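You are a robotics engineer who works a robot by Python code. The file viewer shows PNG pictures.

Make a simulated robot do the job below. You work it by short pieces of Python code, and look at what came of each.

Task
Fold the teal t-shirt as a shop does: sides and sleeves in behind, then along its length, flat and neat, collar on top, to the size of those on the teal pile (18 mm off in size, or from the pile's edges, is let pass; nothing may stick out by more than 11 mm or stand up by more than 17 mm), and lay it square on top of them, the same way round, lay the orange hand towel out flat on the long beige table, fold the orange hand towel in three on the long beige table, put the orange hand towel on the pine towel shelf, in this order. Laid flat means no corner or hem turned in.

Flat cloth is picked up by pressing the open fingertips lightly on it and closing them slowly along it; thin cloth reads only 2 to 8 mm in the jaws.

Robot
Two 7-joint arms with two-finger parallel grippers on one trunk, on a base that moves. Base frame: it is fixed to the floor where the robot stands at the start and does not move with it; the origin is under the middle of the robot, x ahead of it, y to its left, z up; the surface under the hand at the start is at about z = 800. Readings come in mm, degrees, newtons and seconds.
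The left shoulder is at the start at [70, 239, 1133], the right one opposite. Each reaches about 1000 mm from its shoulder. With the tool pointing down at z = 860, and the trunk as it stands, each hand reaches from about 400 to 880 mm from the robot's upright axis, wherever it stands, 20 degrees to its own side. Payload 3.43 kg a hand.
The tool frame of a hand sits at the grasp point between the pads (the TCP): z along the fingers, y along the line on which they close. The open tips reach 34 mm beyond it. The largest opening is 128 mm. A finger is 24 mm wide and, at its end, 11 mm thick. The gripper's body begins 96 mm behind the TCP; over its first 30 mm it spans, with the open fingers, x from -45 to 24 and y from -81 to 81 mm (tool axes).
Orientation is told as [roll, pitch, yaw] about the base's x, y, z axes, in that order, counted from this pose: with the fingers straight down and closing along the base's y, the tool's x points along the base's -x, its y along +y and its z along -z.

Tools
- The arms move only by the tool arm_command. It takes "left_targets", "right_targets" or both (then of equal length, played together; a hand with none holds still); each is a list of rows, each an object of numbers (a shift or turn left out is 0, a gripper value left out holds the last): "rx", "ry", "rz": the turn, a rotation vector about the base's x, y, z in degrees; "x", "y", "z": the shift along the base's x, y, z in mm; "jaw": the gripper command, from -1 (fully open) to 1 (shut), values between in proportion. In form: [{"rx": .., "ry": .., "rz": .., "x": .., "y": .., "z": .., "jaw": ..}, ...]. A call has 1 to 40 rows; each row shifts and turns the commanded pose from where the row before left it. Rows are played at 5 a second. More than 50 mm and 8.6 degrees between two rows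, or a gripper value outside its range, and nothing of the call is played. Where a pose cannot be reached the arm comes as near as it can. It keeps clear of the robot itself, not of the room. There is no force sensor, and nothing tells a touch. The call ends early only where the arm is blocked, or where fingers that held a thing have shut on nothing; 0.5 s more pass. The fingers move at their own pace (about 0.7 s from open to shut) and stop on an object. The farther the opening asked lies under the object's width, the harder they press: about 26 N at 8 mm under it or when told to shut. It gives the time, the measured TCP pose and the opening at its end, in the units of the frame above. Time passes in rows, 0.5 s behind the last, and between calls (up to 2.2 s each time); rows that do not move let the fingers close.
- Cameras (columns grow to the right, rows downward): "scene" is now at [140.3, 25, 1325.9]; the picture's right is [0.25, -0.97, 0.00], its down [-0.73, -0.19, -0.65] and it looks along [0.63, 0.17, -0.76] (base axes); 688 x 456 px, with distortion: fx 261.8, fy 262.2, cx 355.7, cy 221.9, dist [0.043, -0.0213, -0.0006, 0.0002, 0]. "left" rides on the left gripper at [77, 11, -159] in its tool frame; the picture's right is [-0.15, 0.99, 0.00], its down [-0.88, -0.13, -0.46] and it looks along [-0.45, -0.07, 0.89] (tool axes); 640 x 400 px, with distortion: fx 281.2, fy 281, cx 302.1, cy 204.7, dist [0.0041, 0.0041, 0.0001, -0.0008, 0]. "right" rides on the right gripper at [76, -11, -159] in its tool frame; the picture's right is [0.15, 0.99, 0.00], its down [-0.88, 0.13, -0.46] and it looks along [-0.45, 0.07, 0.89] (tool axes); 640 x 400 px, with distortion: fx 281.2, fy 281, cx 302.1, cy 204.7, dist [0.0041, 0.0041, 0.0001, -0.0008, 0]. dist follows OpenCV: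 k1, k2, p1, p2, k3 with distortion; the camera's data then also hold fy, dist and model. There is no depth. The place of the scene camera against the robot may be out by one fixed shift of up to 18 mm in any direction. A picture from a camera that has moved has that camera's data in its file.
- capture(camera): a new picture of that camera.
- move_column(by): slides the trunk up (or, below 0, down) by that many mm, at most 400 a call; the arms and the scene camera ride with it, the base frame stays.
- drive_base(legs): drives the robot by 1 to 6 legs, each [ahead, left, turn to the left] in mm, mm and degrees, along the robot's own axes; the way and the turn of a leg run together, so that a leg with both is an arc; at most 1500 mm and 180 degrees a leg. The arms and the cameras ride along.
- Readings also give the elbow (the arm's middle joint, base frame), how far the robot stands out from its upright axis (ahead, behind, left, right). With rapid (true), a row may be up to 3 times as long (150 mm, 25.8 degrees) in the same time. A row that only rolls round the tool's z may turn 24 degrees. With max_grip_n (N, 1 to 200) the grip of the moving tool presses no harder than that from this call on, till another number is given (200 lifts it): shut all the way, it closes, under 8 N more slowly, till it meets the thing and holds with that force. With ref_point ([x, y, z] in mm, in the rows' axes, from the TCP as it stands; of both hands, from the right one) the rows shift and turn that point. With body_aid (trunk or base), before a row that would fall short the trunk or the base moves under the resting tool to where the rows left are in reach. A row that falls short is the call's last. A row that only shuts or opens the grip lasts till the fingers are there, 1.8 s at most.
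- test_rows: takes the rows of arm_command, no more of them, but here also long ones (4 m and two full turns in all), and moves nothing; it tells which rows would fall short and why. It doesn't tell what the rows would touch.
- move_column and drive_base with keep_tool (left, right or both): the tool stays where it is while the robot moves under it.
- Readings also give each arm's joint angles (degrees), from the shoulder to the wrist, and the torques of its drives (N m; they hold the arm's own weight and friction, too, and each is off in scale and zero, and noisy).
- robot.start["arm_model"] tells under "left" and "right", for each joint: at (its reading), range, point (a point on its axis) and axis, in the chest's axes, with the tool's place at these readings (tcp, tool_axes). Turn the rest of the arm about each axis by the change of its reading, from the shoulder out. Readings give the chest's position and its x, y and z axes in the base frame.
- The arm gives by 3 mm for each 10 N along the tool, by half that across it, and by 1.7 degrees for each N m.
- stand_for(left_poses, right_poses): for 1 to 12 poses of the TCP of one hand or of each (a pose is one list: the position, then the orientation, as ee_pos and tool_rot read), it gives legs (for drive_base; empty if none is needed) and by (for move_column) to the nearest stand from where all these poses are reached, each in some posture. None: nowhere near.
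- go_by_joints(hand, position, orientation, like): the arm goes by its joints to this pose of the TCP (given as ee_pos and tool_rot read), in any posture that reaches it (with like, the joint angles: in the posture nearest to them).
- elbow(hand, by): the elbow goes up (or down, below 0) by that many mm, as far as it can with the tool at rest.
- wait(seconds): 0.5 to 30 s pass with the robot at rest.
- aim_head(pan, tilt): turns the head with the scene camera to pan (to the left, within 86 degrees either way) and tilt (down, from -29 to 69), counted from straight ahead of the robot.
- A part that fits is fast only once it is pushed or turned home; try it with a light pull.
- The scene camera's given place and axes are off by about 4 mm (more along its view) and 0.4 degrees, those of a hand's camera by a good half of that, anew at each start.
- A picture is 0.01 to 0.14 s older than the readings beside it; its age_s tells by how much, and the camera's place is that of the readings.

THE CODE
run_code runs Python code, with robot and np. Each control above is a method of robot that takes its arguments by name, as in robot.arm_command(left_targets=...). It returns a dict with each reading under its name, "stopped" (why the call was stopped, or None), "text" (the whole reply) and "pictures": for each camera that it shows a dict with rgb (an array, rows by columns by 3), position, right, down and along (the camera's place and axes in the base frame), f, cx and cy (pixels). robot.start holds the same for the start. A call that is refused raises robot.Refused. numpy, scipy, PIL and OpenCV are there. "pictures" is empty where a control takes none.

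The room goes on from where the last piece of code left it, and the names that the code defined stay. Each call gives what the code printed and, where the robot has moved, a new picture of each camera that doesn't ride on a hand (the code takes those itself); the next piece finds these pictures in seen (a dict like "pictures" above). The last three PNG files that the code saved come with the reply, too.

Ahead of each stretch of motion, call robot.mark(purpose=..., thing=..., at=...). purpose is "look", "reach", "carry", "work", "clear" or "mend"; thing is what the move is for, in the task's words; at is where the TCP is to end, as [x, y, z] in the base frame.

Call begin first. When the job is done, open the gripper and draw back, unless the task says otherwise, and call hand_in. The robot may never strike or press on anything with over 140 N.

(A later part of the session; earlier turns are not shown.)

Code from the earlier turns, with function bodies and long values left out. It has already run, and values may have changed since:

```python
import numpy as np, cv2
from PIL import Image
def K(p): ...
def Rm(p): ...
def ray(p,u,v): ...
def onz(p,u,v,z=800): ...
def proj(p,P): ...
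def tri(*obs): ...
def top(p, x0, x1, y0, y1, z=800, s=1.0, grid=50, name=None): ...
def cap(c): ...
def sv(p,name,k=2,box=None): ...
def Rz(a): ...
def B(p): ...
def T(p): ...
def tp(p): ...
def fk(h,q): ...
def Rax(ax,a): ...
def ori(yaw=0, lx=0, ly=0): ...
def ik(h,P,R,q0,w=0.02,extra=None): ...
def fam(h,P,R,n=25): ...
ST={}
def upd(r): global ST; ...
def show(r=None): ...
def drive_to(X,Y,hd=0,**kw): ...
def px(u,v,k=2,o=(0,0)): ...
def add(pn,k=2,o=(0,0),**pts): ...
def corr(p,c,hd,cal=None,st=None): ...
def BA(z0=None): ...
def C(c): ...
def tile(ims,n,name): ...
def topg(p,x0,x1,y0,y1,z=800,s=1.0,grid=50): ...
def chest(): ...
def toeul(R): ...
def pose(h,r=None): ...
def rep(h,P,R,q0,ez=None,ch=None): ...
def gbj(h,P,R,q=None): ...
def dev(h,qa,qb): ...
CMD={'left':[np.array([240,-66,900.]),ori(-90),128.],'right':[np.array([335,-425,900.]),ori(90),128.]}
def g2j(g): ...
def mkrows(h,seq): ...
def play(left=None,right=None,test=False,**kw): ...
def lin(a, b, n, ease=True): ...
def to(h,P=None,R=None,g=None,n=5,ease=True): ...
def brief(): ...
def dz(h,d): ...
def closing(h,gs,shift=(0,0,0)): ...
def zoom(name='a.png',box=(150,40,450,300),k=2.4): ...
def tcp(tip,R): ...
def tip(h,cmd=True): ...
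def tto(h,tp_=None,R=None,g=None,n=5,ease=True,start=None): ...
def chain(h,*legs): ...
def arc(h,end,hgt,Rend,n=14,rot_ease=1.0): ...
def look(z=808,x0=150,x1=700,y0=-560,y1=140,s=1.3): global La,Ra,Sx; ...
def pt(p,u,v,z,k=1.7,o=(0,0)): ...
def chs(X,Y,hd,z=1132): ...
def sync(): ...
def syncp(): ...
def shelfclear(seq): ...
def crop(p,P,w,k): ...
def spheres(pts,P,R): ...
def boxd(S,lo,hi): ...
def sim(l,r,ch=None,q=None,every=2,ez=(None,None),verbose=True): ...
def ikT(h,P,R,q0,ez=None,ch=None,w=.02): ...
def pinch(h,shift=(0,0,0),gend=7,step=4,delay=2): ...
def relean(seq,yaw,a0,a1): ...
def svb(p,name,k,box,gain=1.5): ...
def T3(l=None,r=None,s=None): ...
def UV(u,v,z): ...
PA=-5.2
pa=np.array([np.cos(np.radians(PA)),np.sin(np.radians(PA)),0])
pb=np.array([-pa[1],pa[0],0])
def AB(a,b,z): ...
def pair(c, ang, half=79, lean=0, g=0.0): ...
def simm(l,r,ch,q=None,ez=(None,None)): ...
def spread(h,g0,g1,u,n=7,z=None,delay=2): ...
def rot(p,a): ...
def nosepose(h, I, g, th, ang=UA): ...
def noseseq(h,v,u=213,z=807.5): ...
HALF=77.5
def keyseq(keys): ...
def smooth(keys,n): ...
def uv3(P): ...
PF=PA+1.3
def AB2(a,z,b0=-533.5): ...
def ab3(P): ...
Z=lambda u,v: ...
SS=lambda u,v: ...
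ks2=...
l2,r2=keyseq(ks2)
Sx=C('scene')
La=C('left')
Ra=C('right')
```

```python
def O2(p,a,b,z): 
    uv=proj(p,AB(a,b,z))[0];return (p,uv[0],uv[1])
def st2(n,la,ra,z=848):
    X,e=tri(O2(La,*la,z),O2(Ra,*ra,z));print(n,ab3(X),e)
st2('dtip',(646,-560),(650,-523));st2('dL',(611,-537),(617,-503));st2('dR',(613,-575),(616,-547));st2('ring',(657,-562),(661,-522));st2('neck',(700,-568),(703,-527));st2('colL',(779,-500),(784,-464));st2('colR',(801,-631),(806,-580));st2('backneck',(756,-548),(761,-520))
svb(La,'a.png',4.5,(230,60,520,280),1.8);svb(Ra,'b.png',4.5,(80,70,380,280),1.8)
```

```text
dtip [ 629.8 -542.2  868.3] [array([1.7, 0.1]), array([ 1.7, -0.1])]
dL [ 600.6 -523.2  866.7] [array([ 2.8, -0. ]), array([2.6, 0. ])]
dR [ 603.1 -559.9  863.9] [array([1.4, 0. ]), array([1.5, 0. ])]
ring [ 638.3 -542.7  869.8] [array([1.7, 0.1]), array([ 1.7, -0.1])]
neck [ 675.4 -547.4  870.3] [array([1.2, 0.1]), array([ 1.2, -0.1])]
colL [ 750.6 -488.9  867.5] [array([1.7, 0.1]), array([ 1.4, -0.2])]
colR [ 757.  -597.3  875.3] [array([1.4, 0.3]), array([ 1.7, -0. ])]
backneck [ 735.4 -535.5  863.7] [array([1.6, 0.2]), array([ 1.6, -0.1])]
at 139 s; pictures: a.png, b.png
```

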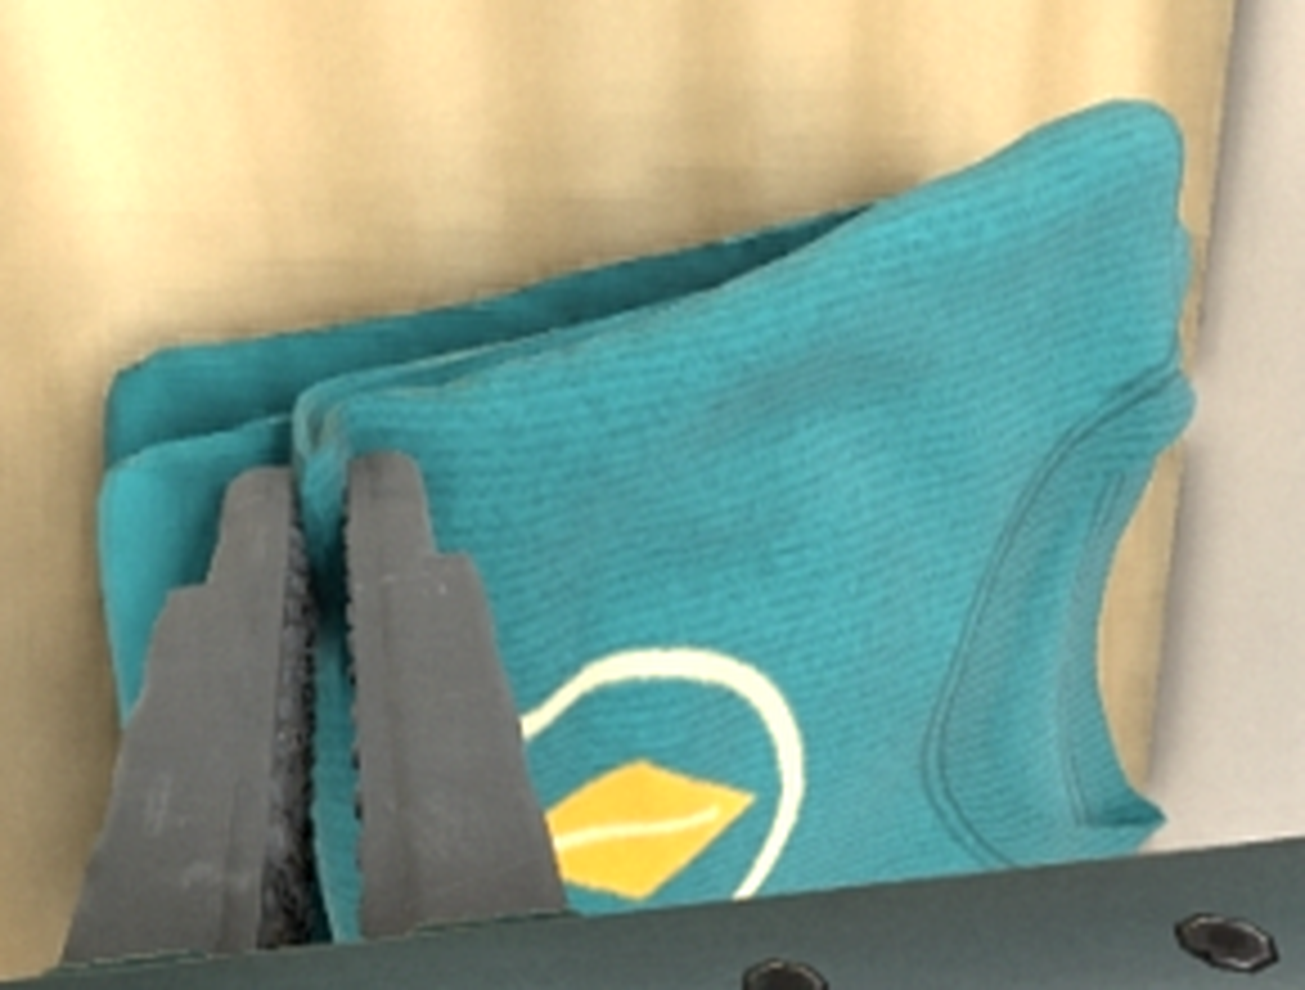

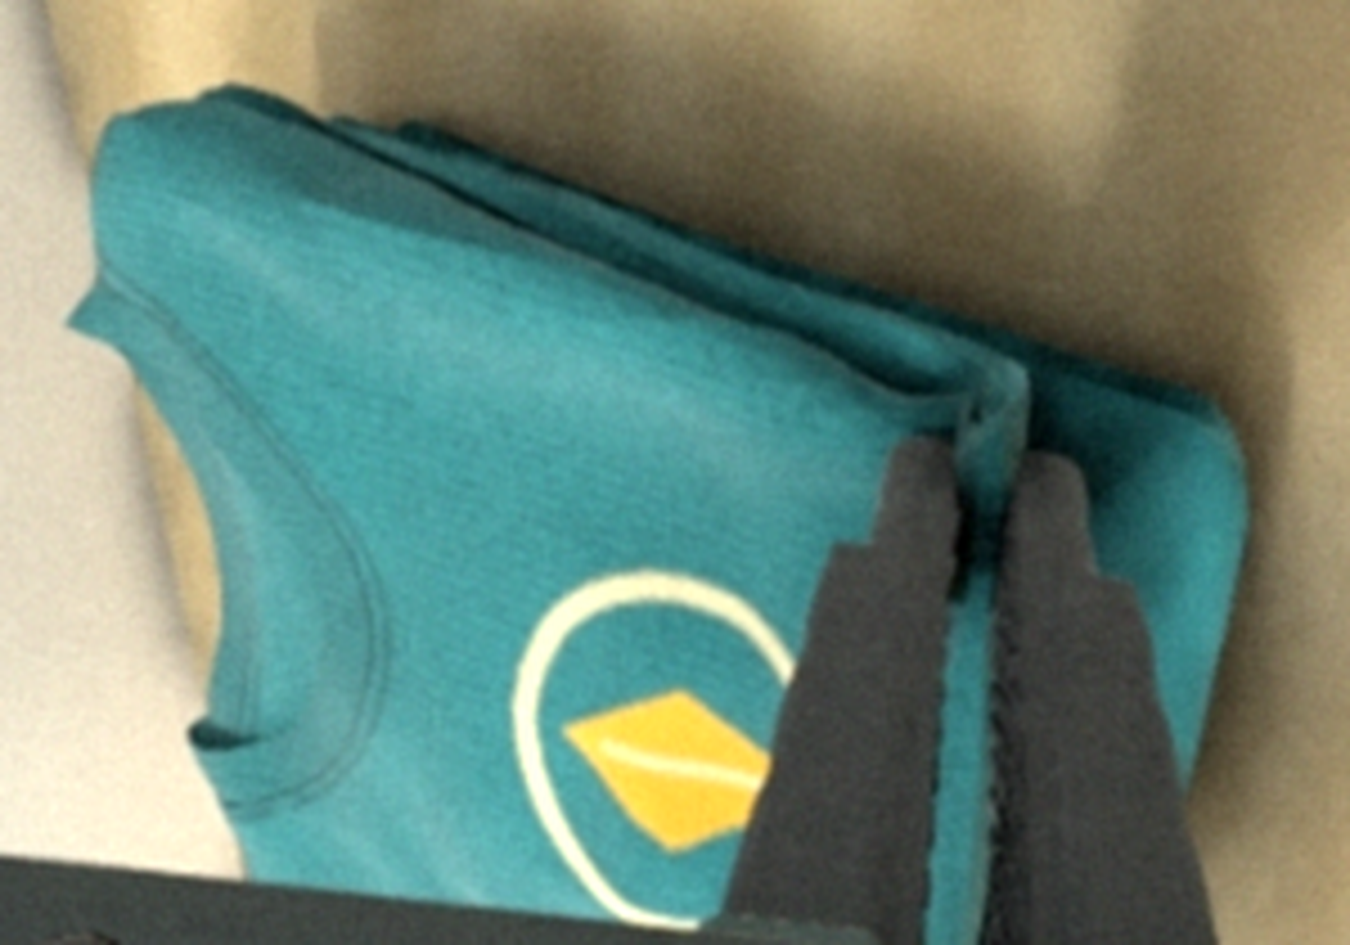

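```python
def kk(a,z,le,g,b=-537.5): return pair(AB(a,b,z),PF-.5,HALF,le,g)
ks=[kk(543,853,-28,0.),kk(538,849,-33,0.),kk(535,846,-38,0.),kk(534,847,-38,14.),kk(533,848,-38,22.),kk(530,852,-38,28.),kk(524,858,-38,28.),kk(515,868,-36,28.),kk(506,884,-32,28.),kk(502,902,-28,28.),kk(502,915,-25,28.)]
l=[k[0] for k in ks];r=[k[1] for k in ks];sim(l,r,every=5)
play(l[:3],r[:3]);robot.mark(purpose="clear",thing="teal t-shirt",at=B(l[-1][0]).tolist());play(l[3:],r[3:]);brief()
Sx=C('scene');La=C('left');Ra=C('right');zoom('a.png',(60,0,560,320),1.45)
tile([topg(rot(p,PA),480,810,-680,-390,z=855,s=2.3,grid=20) for p in(La,Ra)],2,'c.png')
```

```text
0  l q[68, -3, -98, 66, 44, -80, 13] e0 el[404, -174, 1186] r q[44, 27, -47, 77, 43, -68, -81] e0 el[22, -649, 1082] rw/bw/shelf/arms/table [34, 300, 87, 63, 115]
5  l q[67, -5, -103, 70, 35, -85, 22] e0 el[392, -182, 1175] r q[37, 31, -44, 85, 39, -58, -79] e0 el[-31, -652, 1058] rw/bw/shelf/arms/table [37, 327, 98, 63, 100]
10  l q[72, -1, -94, 77, 49, -89, 16] e0 el[419, -169, 1212] r q[46, 32, -46, 90, 47, -79, -77] e0 el[0, -676, 1101] rw/bw/shelf/arms/table [37, 330, 78, 63, 179]
left [ 442.7 -502.9  945.4] d [-0.1 -0.5 -0.4] rot err [ 0.2 -0.1  0.1] gap 27.7 elb [ 418. -168. 1218.] q [ 73.  -2. -95.  77.  50. -89.  17.] tq [27.11, -2.7, 7.49, 1.87, -0.46, -0.15, -0.1]
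right [ 430.1 -657.9  945.5] d [-0.8 -1.  -0.3] rot err [ 0.3 -0.2 -0.2] gap 27.7 elb [  -5. -675. 1105.] q [ 46.  33. -46.  90.  47. -79. -76.] tq [23.34, 5.55, 6.93, 4.73, -0.22, 0.32, -0.06]
t 145.9 chest [ -89.9 -112.4 1347. ]
at 146 s; pictures: scene, a.png, c.png
```

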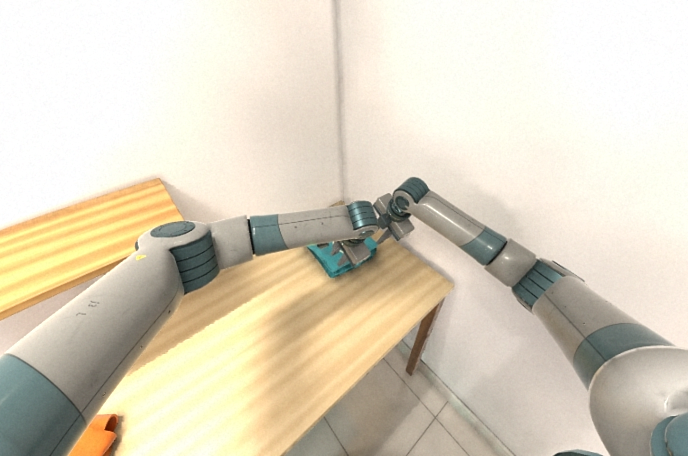

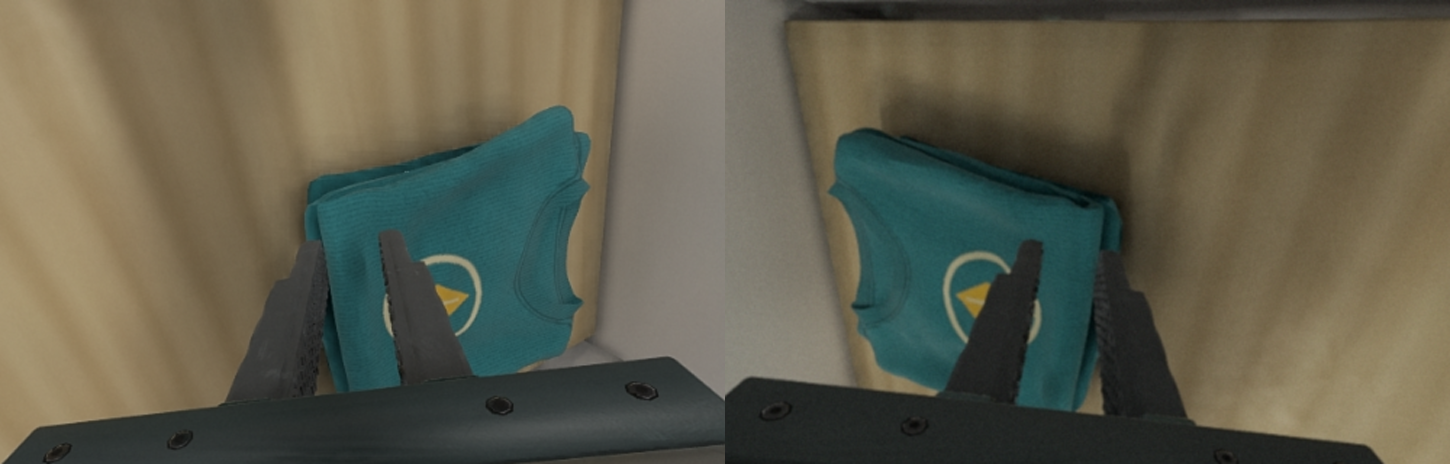

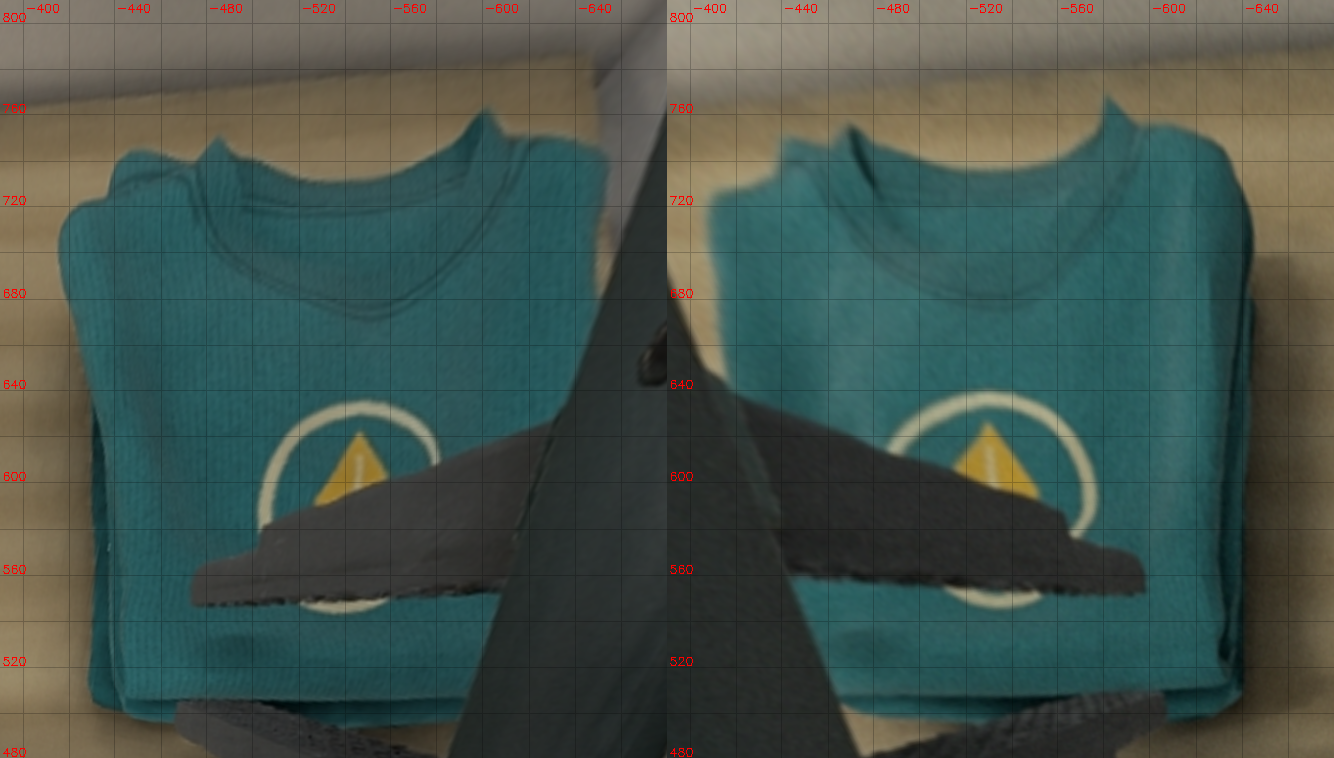

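```python
for n,la,ra in [('dtip',(622,-546),(626,-529)),('ring',(633,-548),(636,-529)),('ringbot',(546,-538),(548,-534)),('neck',(672,-551),(675,-533)),('colL',(750,-485),(755,-470)),('colR',(763,-601),(769,-581)),('backneck',(731,-536),(736,-525)),('shL',(720,-420),(726,-409)),('hemL',(744,-443),(750,-440)),('shR',(745,-650),(750,-627)),('nose',(506,-540),(509,-540))]: st2(n,la,ra,855)
svb(La,'a.png',5,(250,60,490,280),1.8);svb(Ra,'b.png',5,(120,70,350,290),1.8);svb(Sx,'c.png',10,(290,195,400,290),1.)
```

```text
dtip [ 614.  -538.4  867.4] [array([ 1.4, -0. ]), array([1.4, 0. ])]
ring [ 622.8 -539.2  868.8] [array([1., 0.]), array([1., 0.])]
ringbot [ 545.5 -536.3  858. ] [array([ 0.8, -0.1]), array([0.8, 0.1])]
neck [ 660.2 -542.5  868.1] [array([0.9, 0. ]), array([ 1., -0.])]
colL [ 738.3 -481.1  865.6] [array([ 1.4, -0. ]), array([ 1.2, -0.1])]
colR [ 745.2 -588.9  869.9] [array([1.4, 0.2]), array([1.7, 0. ])]
backneck [ 723.3 -531.7  863.1] [array([1.4, 0.1]), array([ 1.3, -0. ])]
shL [ 714.4 -419.2  862.1] [array([ 2. , -0.2]), array([ 1.4, -0.2])]
hemL [ 745.2 -443.   856.4] [array([ 1.8, -0.1]), array([ 1.4, -0.2])]
shR [ 724.9 -632.4  872.1] [array([1.2, 0.2]), array([1.6, 0.1])]
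nose [ 507.5 -540.3  855. ] [array([ 1.3, -0.2]), array([1.3, 0.3])]
at 146 s; pictures: a.png, b.png, c.png
```

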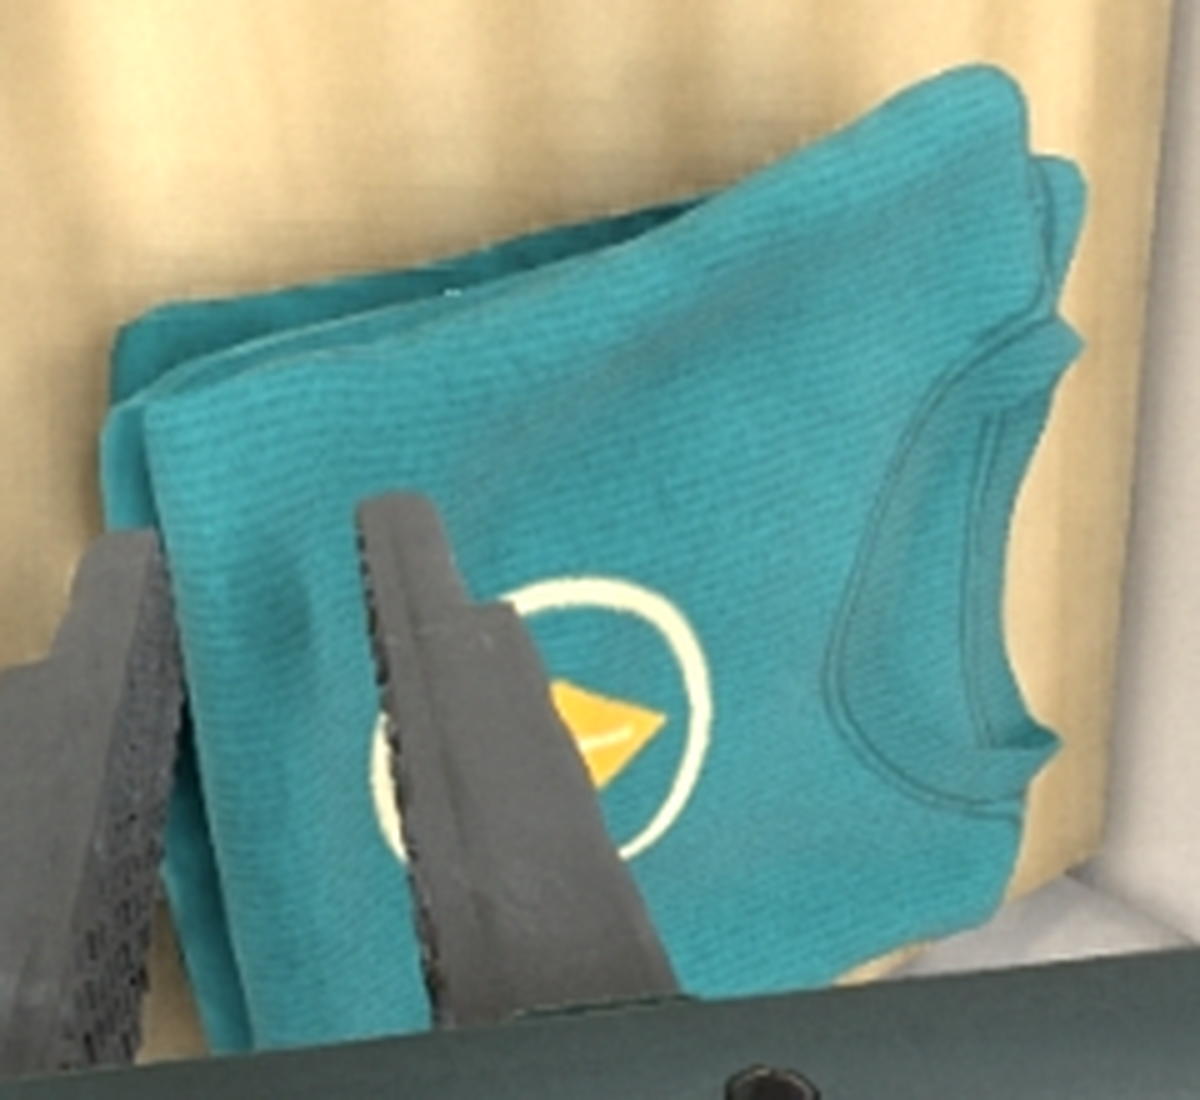

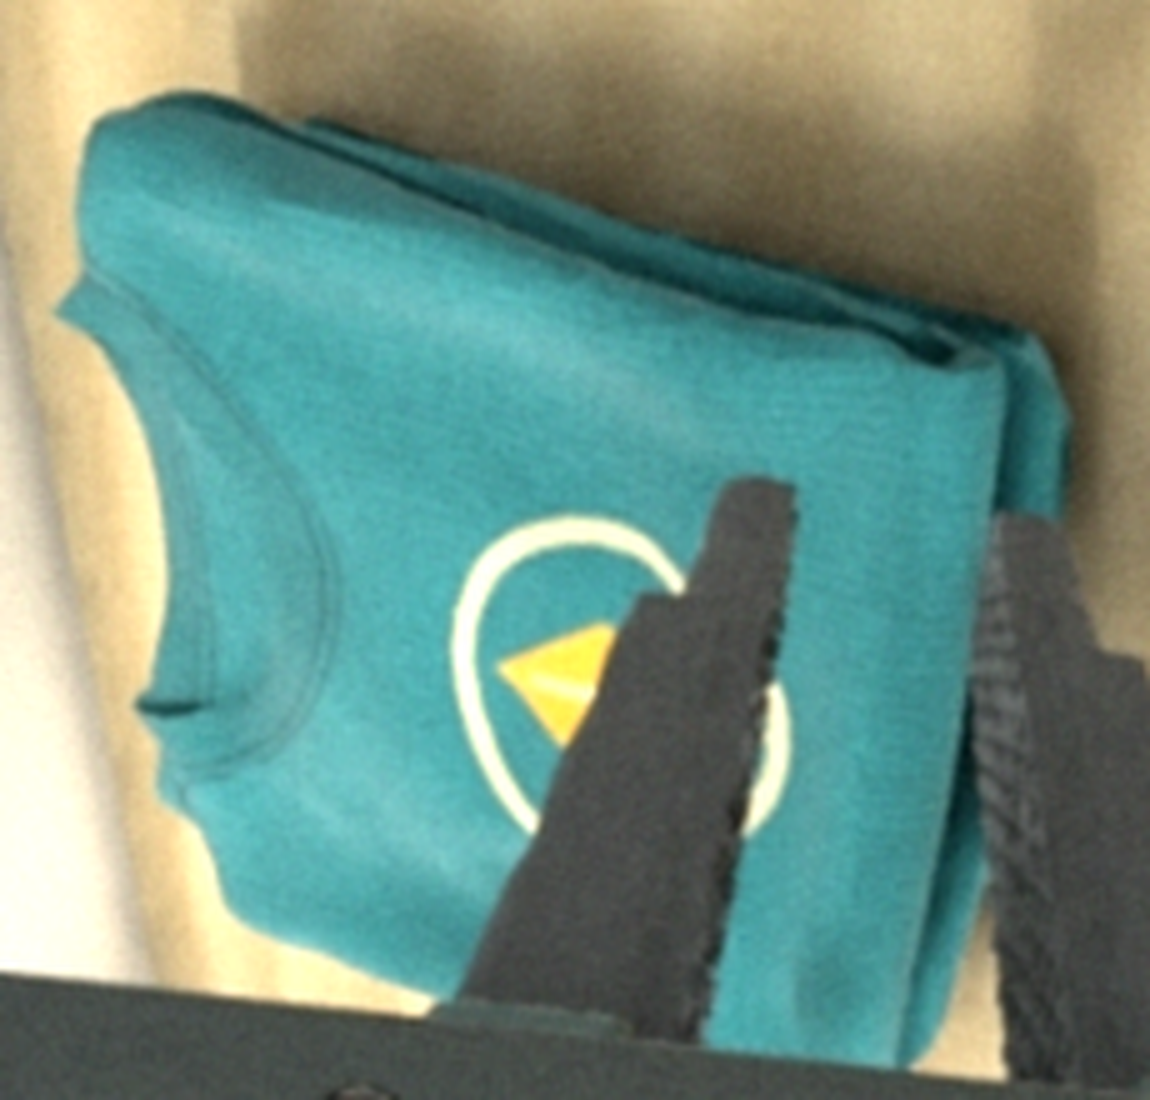

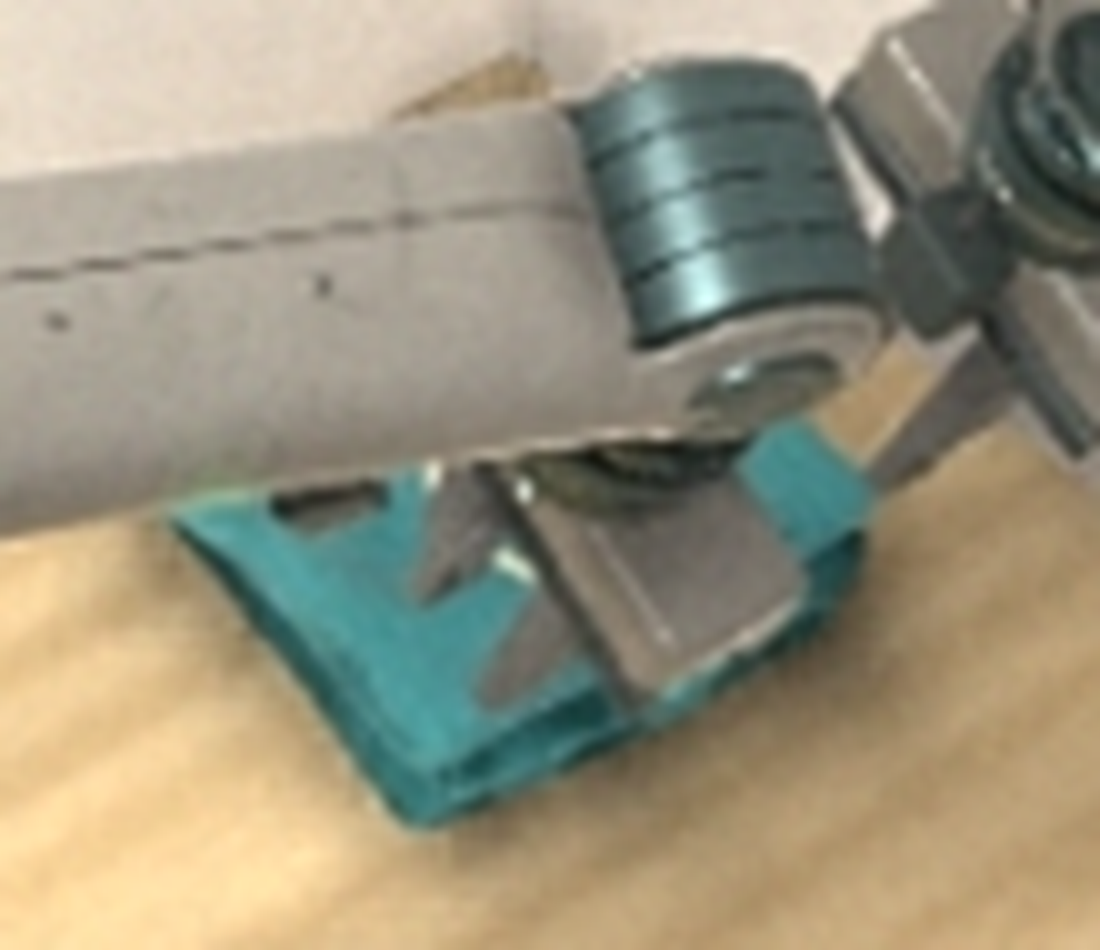

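```python
def oriP(h,la=0,lb=0,dy=0):
    v=la*pa+lb*pb
    return ori(PA+dy+(-90 if h=='left' else 90),v[0],v[1])
syncp()
l=chain('left',dict(tp_=AB(640,-395,905),R=oriP('left',-25,4),g=8,n=6,ease=False),dict(tp_=AB(700,-388,850),R=oriP('left',-25,8),n=4))
sim(l,None,every=3)
robot.mark(purpose="mend",thing="teal t-shirt",at=B(tcp(AB(700,-430,845),oriP('left',-25,8))).tolist())
play(l,None);brief();La=C('left');svb(La,'a.png',3.5,(130,60,500,300),1.7)
```

```text
0  l q[73, 1, -95, 77, 50, -86, 14] e0 el[430, -156, 1217] r q[46, 33, -46, 90, 47, -79, -76] e0 el[-1, -678, 1103] rw/bw/shelf/arms/table [36, 309, 70, 78, 177]
3  l q[73, 7, -94, 74, 50, -79, 8] e0 el[454, -116, 1221] r q[46, 33, -46, 90, 47, -79, -76] e0 el[-1, -678, 1103] rw/bw/shelf/arms/table [36, 237, 50, 119, 172]
6  l q[73, 11, -93, 69, 50, -72, 0] e0 el[463, -93, 1217] r q[46, 33, -46, 90, 47, -79, -76] e0 el[-1, -678, 1103] rw/bw/shelf/arms/table [36, 176, 31, 160, 158]
9  l q[69, 10, -92, 56, 51, -60, -8] e0 el[453, -96, 1194] r q[46, 33, -46, 90, 47, -79, -76] e0 el[-1, -678, 1103] rw/bw/shelf/arms/table [36, 127, 17, 199, 113]
STOPPED stopped in row 10 (left hand): the arm was blocked; the commanded pose is now the measured one
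left [ 621.  -446.4  905.5] d [-27.2  -2.4  25. ] rot err [1.9 0.  0.1] gap 7.3 elb [ 457.  -90. 1207.] q [ 71.  10. -92.  63.  50. -67.  -4.] tq [28.64, 2.27, 7.0, 0.45, -0.43, 0.13, -0.13]
right [ 429.3 -657.5  945.8] d [-0.8  0.5  0.3] rot err [ 0.3 -0.2 -0.2] gap 27.7 elb [  -5. -674. 1105.] q [ 46.  33. -46.  90.  47. -78. -76.] tq [23.3, 5.29, 7.08, 4.71, -0.14, 0.37, -0.09]
t 148.4 chest [ -92.9 -111.5 1347.4]
at 148 s; pictures: scene, a.png
```

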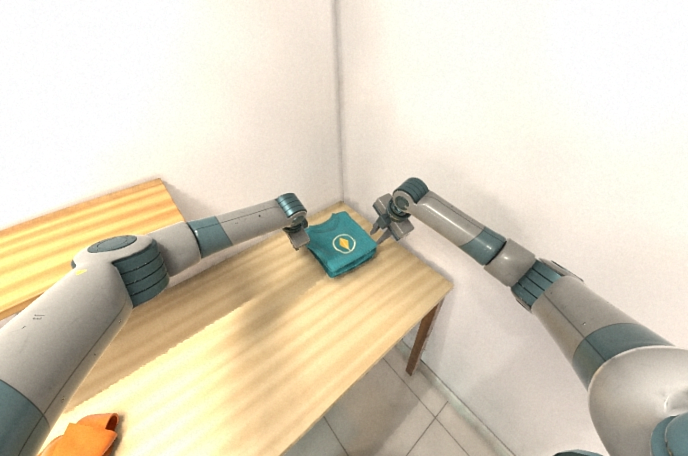

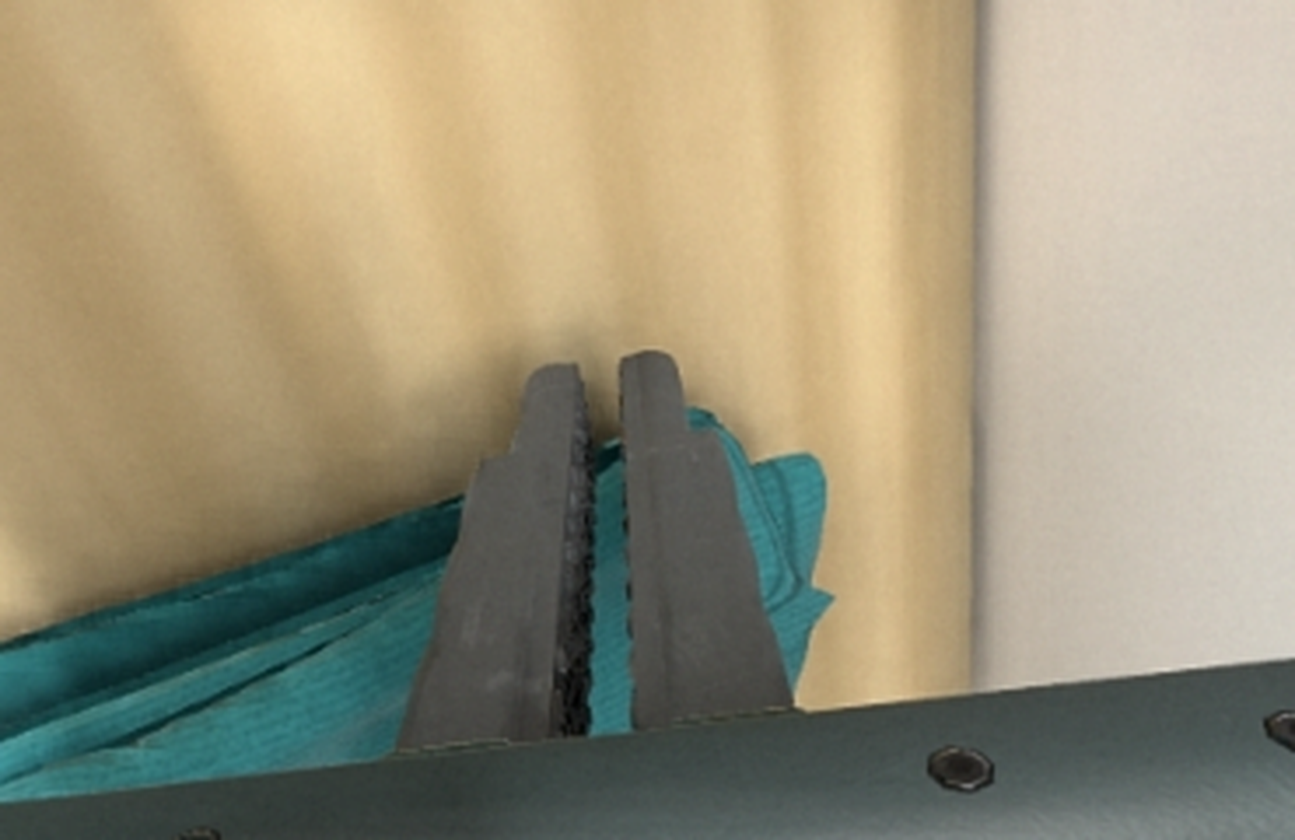

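```python
sync()
def spheres(pts,P,R):
    S=[]
    du=(pts[2]-pts[1])/np.linalg.norm(pts[2]-pts[1]);df=(pts[4]-pts[5])/np.linalg.norm(pts[4]-pts[5])
    for t in np.linspace(130,400,5): S.append((*(pts[1]+du*t),58))
    S.append((*pts[3],58))
    for t in np.linspace(0,310,9): S.append((*(pts[5]+df*t),40+12*t/310))
    for v,r in (([0,0,-180],36),([-10,0,-115],36),([-10,45,-112],36),([-10,-45,-112],36),([50,0,-168],16),([78,0,-162],24),([0,0,-60],18),([0,0,0],14)): S.append((*(P+R@np.array(v,float)),r))
    return np.array(S)
sim(l[7:],None,every=1)
Sx=C('scene')
im=Sx['rgb'].copy();im=cv2.resize(im,None,fx=2,fy=2)
for h in('left','right'):
    P,R=pose(h);q_,e,pts=ikT(h,P,R,ST[h+'_joint angles'])
    for s_ in spheres(pts,P,R):
        u,v=proj(Sx,s_[:3])[0]*2;d=np.linalg.norm(s_[:3]-Sx['position'])
        if u>-1000: cv2.circle(im,(int(u),int(v)),int(2*262*s_[3]/d),(255,0,0),1)
for P in([547,-203,1166],[547,357,1166],[801,-203,1168]):
    u,v=proj(Sx,P)[0]*2;cv2.circle(im,(int(u),int(v)),4,(0,0,255),1)
Image.fromarray(im).save('a.png')
```

```text
0  l q[71, 10, -92, 63, 50, -67, -3] e0 el[456, -93, 1208] r q[46, 33, -46, 89, 47, -78, -76] e0 el[-3, -677, 1103] rw/bw/shelf/arms/table [36, 158, 0, 175, 141]
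1  l q[70, 10, -92, 58, 51, -63, -6] e0 el[452, -95, 1199] r q[46, 33, -46, 89, 47, -78, -76] e0 el[-3, -677, 1103] rw/bw/shelf/arms/table [36, 139, -4, 192, 124]
2  l q[69, 9, -92, 55, 51, -60, -9] e0 el[448, -98, 1194] r q[46, 33, -46, 89, 47, -78, -76] e0 el[-3, -677, 1103] rw/bw/shelf/arms/table [36, 127, -7, 201, 113]
at 148 s; pictures: a.png
```

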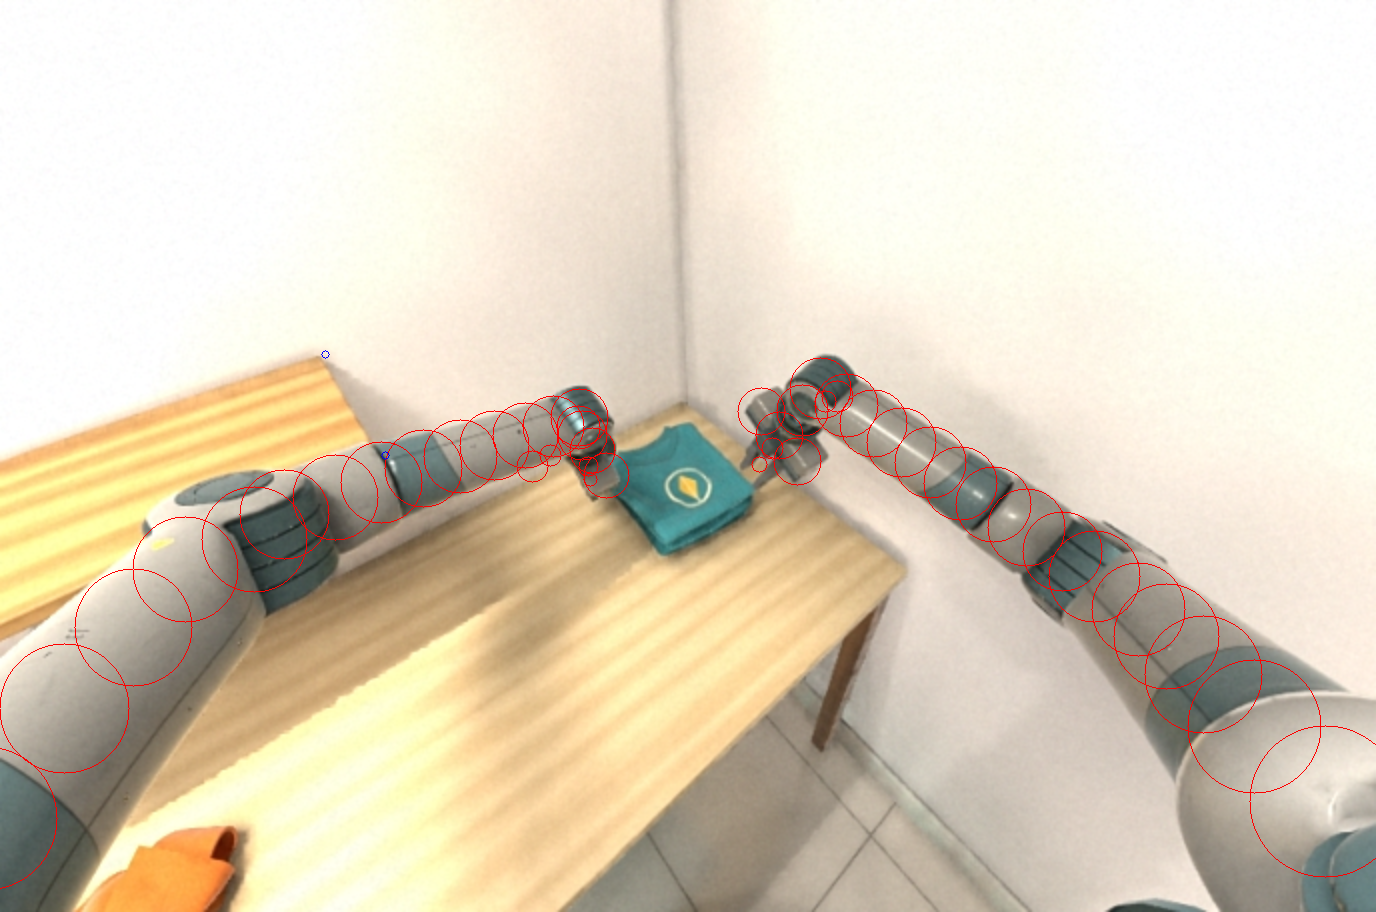

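```python
def spheres(pts,P,R):
    S=[]
    du=(pts[2]-pts[1])/np.linalg.norm(pts[2]-pts[1]);df=(pts[4]-pts[5])/np.linalg.norm(pts[4]-pts[5])
    for t in np.linspace(130,400,5): S.append((*(pts[1]+du*t),68))
    S.append((*pts[3],72))
    for t in np.linspace(0,310,9): S.append((*(pts[5]+df*t),41+14*t/310))
    for v,r in (([0,0,-180],36),([-10,0,-115],36),([-10,45,-112],36),([-10,-45,-112],36),([50,0,-168],16),([78,0,-162],24),([0,0,-60],18),([0,0,0],14)): S.append((*(P+R@np.array(v,float)),r))
    return np.array(S)
def sim(l,r,ch=None,q=None,every=2,ez=(None,None),verbose=True):
    q=dict(q or {h:ST[h+'_joint angles'] for h in('left','right')});n=len(l or r);out=[]
    for i in sorted(set(list(range(0,n,every))+[n-1])):
        S={};txt=''
        for k,(h,s) in enumerate((('left',l),('right',r))):
            P,R,g=s[i] if s else CMD[h]
            q[h],e,pts=ikT(h,P,R,q[h],ez[k] if i==0 else None,ch);S[h]=spheres(pts,P,R)
            if s: txt+=f" {h[0]} q{q[h].round().astype(int).tolist()} e{e:.0f} el{pts[3].round().astype(int).tolist()}"
        A=np.r_[S['left'],S['right']]
        aa=(np.linalg.norm(S['left'][:,None,:3]-S['right'][None,:,:3],axis=2)-S['left'][:,None,3]-S['right'][None,:,3]).min()
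        m=[(A[:,1]-A[:,3]).min()+808,805-(A[:,0]+A[:,3]).max(),boxd(A,[545,-205,1146],[810,359,1168]),aa,boxd(np.r_[S['left'][:-2],S['right'][:-2]],[188,-790,740],[810,1100,803])]
        out.append(m)
        if verbose: print(i,txt,'rw/bw/shelf/arms/table',np.round(m).astype(int).tolist())
    if not verbose: print('min rw/bw/shelf/arms/table',np.min(out,0).round())
    return q
def PP(h,a,b,z,la=0,lb=0,g=8.,dy=0):
    R=oriP(h,la,lb,dy);return (tcp(AB(a,b,z),R),R,g)
tl=[tuple(CMD['left']),PP('left',700,-392,848,-28,0),PP('left',700,-432,843,-28,0)]
for ez in(1080,1120,1280,1320): print(ez);sim(tl,None,every=1,ez=(ez,None))
```

```text
1080
0  l q[48, 0, -39, 62, 11, -83, -32] e0 el[364, -118, 1080] rw/bw/shelf/arms/table [54, 154, 78, 178, 150]
1  l q[52, -4, -42, 47, 6, -77, -31] e0 el[362, -153, 1105] rw/bw/shelf/arms/table [54, 137, 88, 158, 117]
2  l q[58, -11, -43, 30, 6, -68, -30] e0 el[349, -205, 1146] rw/bw/shelf/arms/table [54, 141, 106, 121, 112]
1120
0  l q[56, 6, -60, 62, 27, -79, -20] e0 el[409, -95, 1120] rw/bw/shelf/arms/table [54, 154, 36, 178, 150]
1  l q[58, 0, -63, 47, 23, -74, -21] e0 el[394, -139, 1134] rw/bw/shelf/arms/table [54, 137, 51, 158, 117]
2  l q[62, -9, -62, 30, 24, -67, -24] e0 el[366, -199, 1162] rw/bw/shelf/arms/table [54, 141, 83, 121, 112]
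1280
0  l q[83, 7, -119, 62, 69, -53, 5] e0 el[463, -122, 1280] rw/bw/shelf/arms/table [54, 154, 21, 178, 150]
1  l q[79, 0, -120, 47, 70, -55, -2] e0 el[432, -163, 1247] rw/bw/shelf/arms/table [54, 137, 28, 158, 117]
2  l q[74, -9, -117, 30, 74, -55, -11] e0 el[387, -210, 1221] rw/bw/shelf/arms/table [54, 141, 68, 121, 112]
1320
0  l q[89, 2, -135, 62, 80, -43, 9] e0 el[453, -151, 1320] rw/bw/shelf/arms/table [54, 154, 53, 178, 150]
1  l q[83, -4, -135, 47, 83, -48, 1] e0 el[425, -183, 1274] rw/bw/shelf/arms/table [54, 137, 53, 158, 117]
2  l q[77, -10, -132, 30, 87, -50, -10] e0 el[384, -220, 1235] rw/bw/shelf/arms/table [54, 141, 81, 121, 112]
at 148 s; pictures: none, as the robot has not moved
```

```python
upd(robot.elbow(hand='left',by=-130));sync();brief()
l=tto('left',AB(700,-394,848),oriP('left',-28,0),n=4);sim(l,None,every=3)
```

```text
left [ 622.2 -446.2  904.9] d [0. 0. 0.] rot err [0. 0. 0.] gap 7.3 elb [ 359. -117. 1075.] q [ 47.  -1. -37.  63.   9. -84. -33.] tq [26.32, -3.91, 2.94, 8.12, -0.44, 0.19, -0.08]
right [ 430.5 -657.8  945.2] d [0. 0. 0.] rot err [0. 0. 0.] gap 27.7 elb [  -5. -675. 1105.] q [ 46.  33. -46.  90.  47. -78. -76.] tq [23.26, 5.45, 6.95, 4.69, -0.2, 0.3, -0.05]
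t 150.5 chest [ -89.8 -112.1 1347.5]
0  l q[48, -2, -38, 60, 8, -82, -33] e0 el[361, -126, 1080] rw/bw/shelf/arms/table [53, 150, 83, 179, 143]
3  l q[51, -5, -40, 48, 4, -77, -32] e0 el[360, -155, 1101] rw/bw/shelf/arms/table [53, 137, 91, 156, 117]
at 151 s; pictures: scene
```

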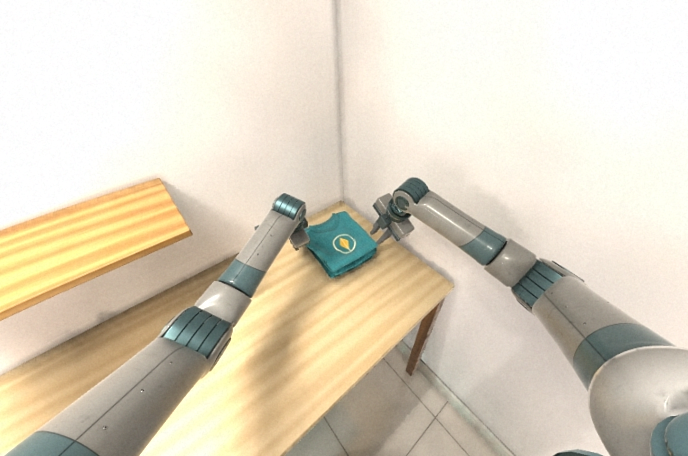

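```python
l=chain('left',dict(tp_=AB(700,-394,848),R=oriP('left',-28,0),n=4),dict(tp_=AB(700,-431,844),n=6))
play(l,None);brief()
def lookP(z=858):
    global La,Ra,Sx
    La=C('left');Ra=C('right');Sx=C('scene')
    tile([topg(rot(p,PA),480,790,-680,-390,z=z,s=2.3,grid=20) for p in(La,Ra)],2,'c.png')
    tile([cv2.resize(np.clip(p['rgb'][40:300,100:520]*1.6,0,255).astype(np.uint8),None,fx=1.75,fy=1.75,interpolation=cv2.INTER_CUBIC) for p in(La,Ra)],2,'a.png')
lookP()
```

```text
left [ 643.7 -490.7  874.2] d [1.5 0.5 0.2] rot err [0.1 0.1 0. ] gap 7.3 elb [ 348. -198. 1139.] q [ 56. -11. -40.  33.   4. -70. -30.] tq [27.81, -7.14, 0.57, 7.49, 0.05, 0.49, -0.07]
right [ 430.6 -657.5  945.3] d [0.1 0.3 0.1] rot err [0. 0. 0.] gap 27.7 elb [  -5. -675. 1105.] q [ 46.  33. -46.  90.  47. -78. -76.] tq [22.89, 5.51, 7.13, 4.71, -0.14, 0.32, -0.06]
t 153.0 chest [ -89.9 -112.  1347.6]
at 153 s; pictures: scene, c.png, a.png
```

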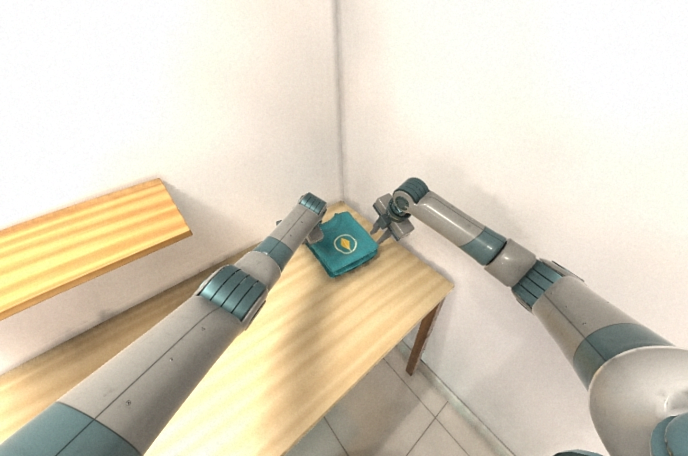

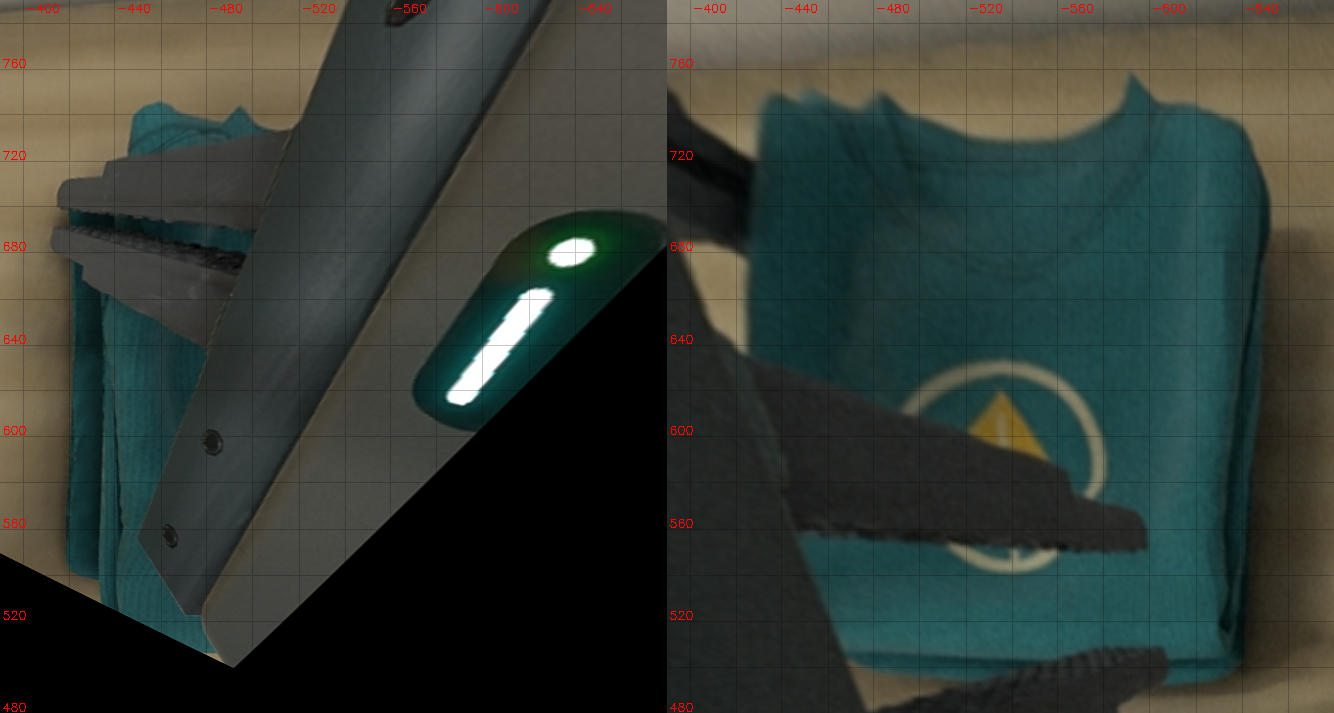

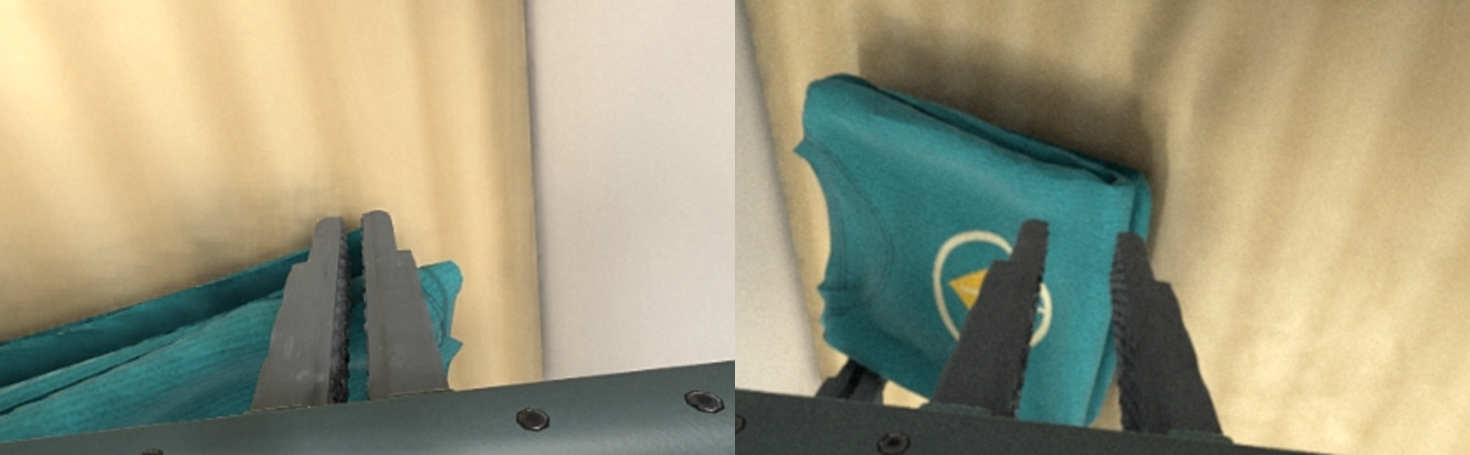

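```python
upd(robot.move_column(by=-100,keep_tool='both'));sync();brief()
r=chain('right',dict(tp_=AB(640,-668,900),R=oriP('right',-28,14),g=8,n=6,ease=False),dict(tp_=AB(695,-674,843),n=4))
r2=tto('right',AB(695,-649,840),n=5,start=r[-1])
sim(None,r+r2,every=2)
```

```text
left [ 643.3 -491.6  874.7] d [0. 0. 0.] rot err [0. 0. 0.] gap 7.3 elb [ 367. -183. 1047.] q [ 58.  -8. -38.  50.   5. -86. -33.] tq [29.87, -4.25, 2.1, 7.77, -0.51, 0.15, -0.1]
right [ 430.6 -657.9  946.2] d [0. 0. 0.] rot err [0. 0. 0.] gap 27.7 elb [  12. -694. 1046.] q [ 53.  34. -44.  96.  52. -89. -73.] tq [24.21, 4.83, 7.45, 4.29, -0.11, 0.19, -0.02]
t 155.0 chest [ -89.8 -112.2 1248. ]
0  r q[55, 32, -45, 91, 49, -88, -75] e0 el[33, -691, 1048] rw/bw/shelf/arms/table [42, 139, 120, 117, 114]
2  r q[58, 27, -48, 82, 44, -84, -77] e0 el[68, -676, 1058] rw/bw/shelf/arms/table [46, 139, 120, 111, 114]
4  r q[62, 23, -51, 71, 39, -79, -80] e0 el[104, -656, 1071] rw/bw/shelf/arms/table [41, 139, 120, 115, 114]
6  r q[64, 18, -52, 61, 36, -74, -82] e0 el[133, -636, 1080] rw/bw/shelf/arms/table [37, 139, 120, 104, 114]
8  r q[66, 12, -53, 44, 36, -65, -87] e0 el[168, -601, 1089] rw/bw/shelf/arms/table [31, 139, 120, 98, 114]
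10  r q[67, 9, -53, 38, 36, -61, -89] e0 el[182, -586, 1095] rw/bw/shelf/arms/table [32, 139, 120, 95, 105]
12  r q[66, 9, -53, 40, 35, -62, -87] e0 el[181, -584, 1090] rw/bw/shelf/arms/table [44, 139, 120, 83, 104]
14  r q[66, 9, -54, 41, 35, -63, -86] e0 el[180, -583, 1087] rw/bw/shelf/arms/table [53, 139, 120, 74, 103]
at 155 s; pictures: scene
```

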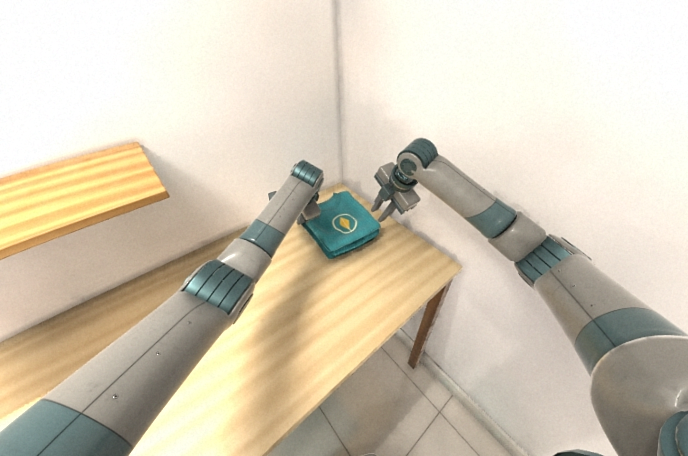

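```python
r=chain('right',dict(tp_=AB(640,-668,900),R=oriP('right',-28,17),g=8,n=6,ease=False),dict(tp_=AB(695,-676,843),n=4),dict(tp_=AB(695,-651,839),n=5))
robot.mark(purpose="mend",thing="teal t-shirt",at=B(r[-1][0]).tolist())
play(None,r);brief();lookP();svb(Sx,'b.png',9,(280,170,420,275),1.)
```

```text
left [ 643.2 -490.2  873.6] d [-0.1  1.5 -1.1] rot err [ 0.4 -0.3  0.2] gap 7.3 elb [ 367. -183. 1046.] q [ 58.  -8. -38.  50.   4. -86. -33.] tq [29.19, -7.51, 1.49, 8.79, -0.05, 1.02, 0.05]
right [ 618.2 -703.7  867.3] d [-0.1 -3.4 -0.3] rot err [-0.4 -0.1 -0.4] gap 7.3 elb [ 177. -579. 1084.] q [ 65.   9. -55.  43.  31. -64. -83.] tq [27.65, -4.95, 3.67, 6.89, 0.93, 0.28, 0.01]
t 158.6 chest [ -89.2 -111.7 1248.1]
at 159 s; pictures: scene, c.png, a.png, b.png
```

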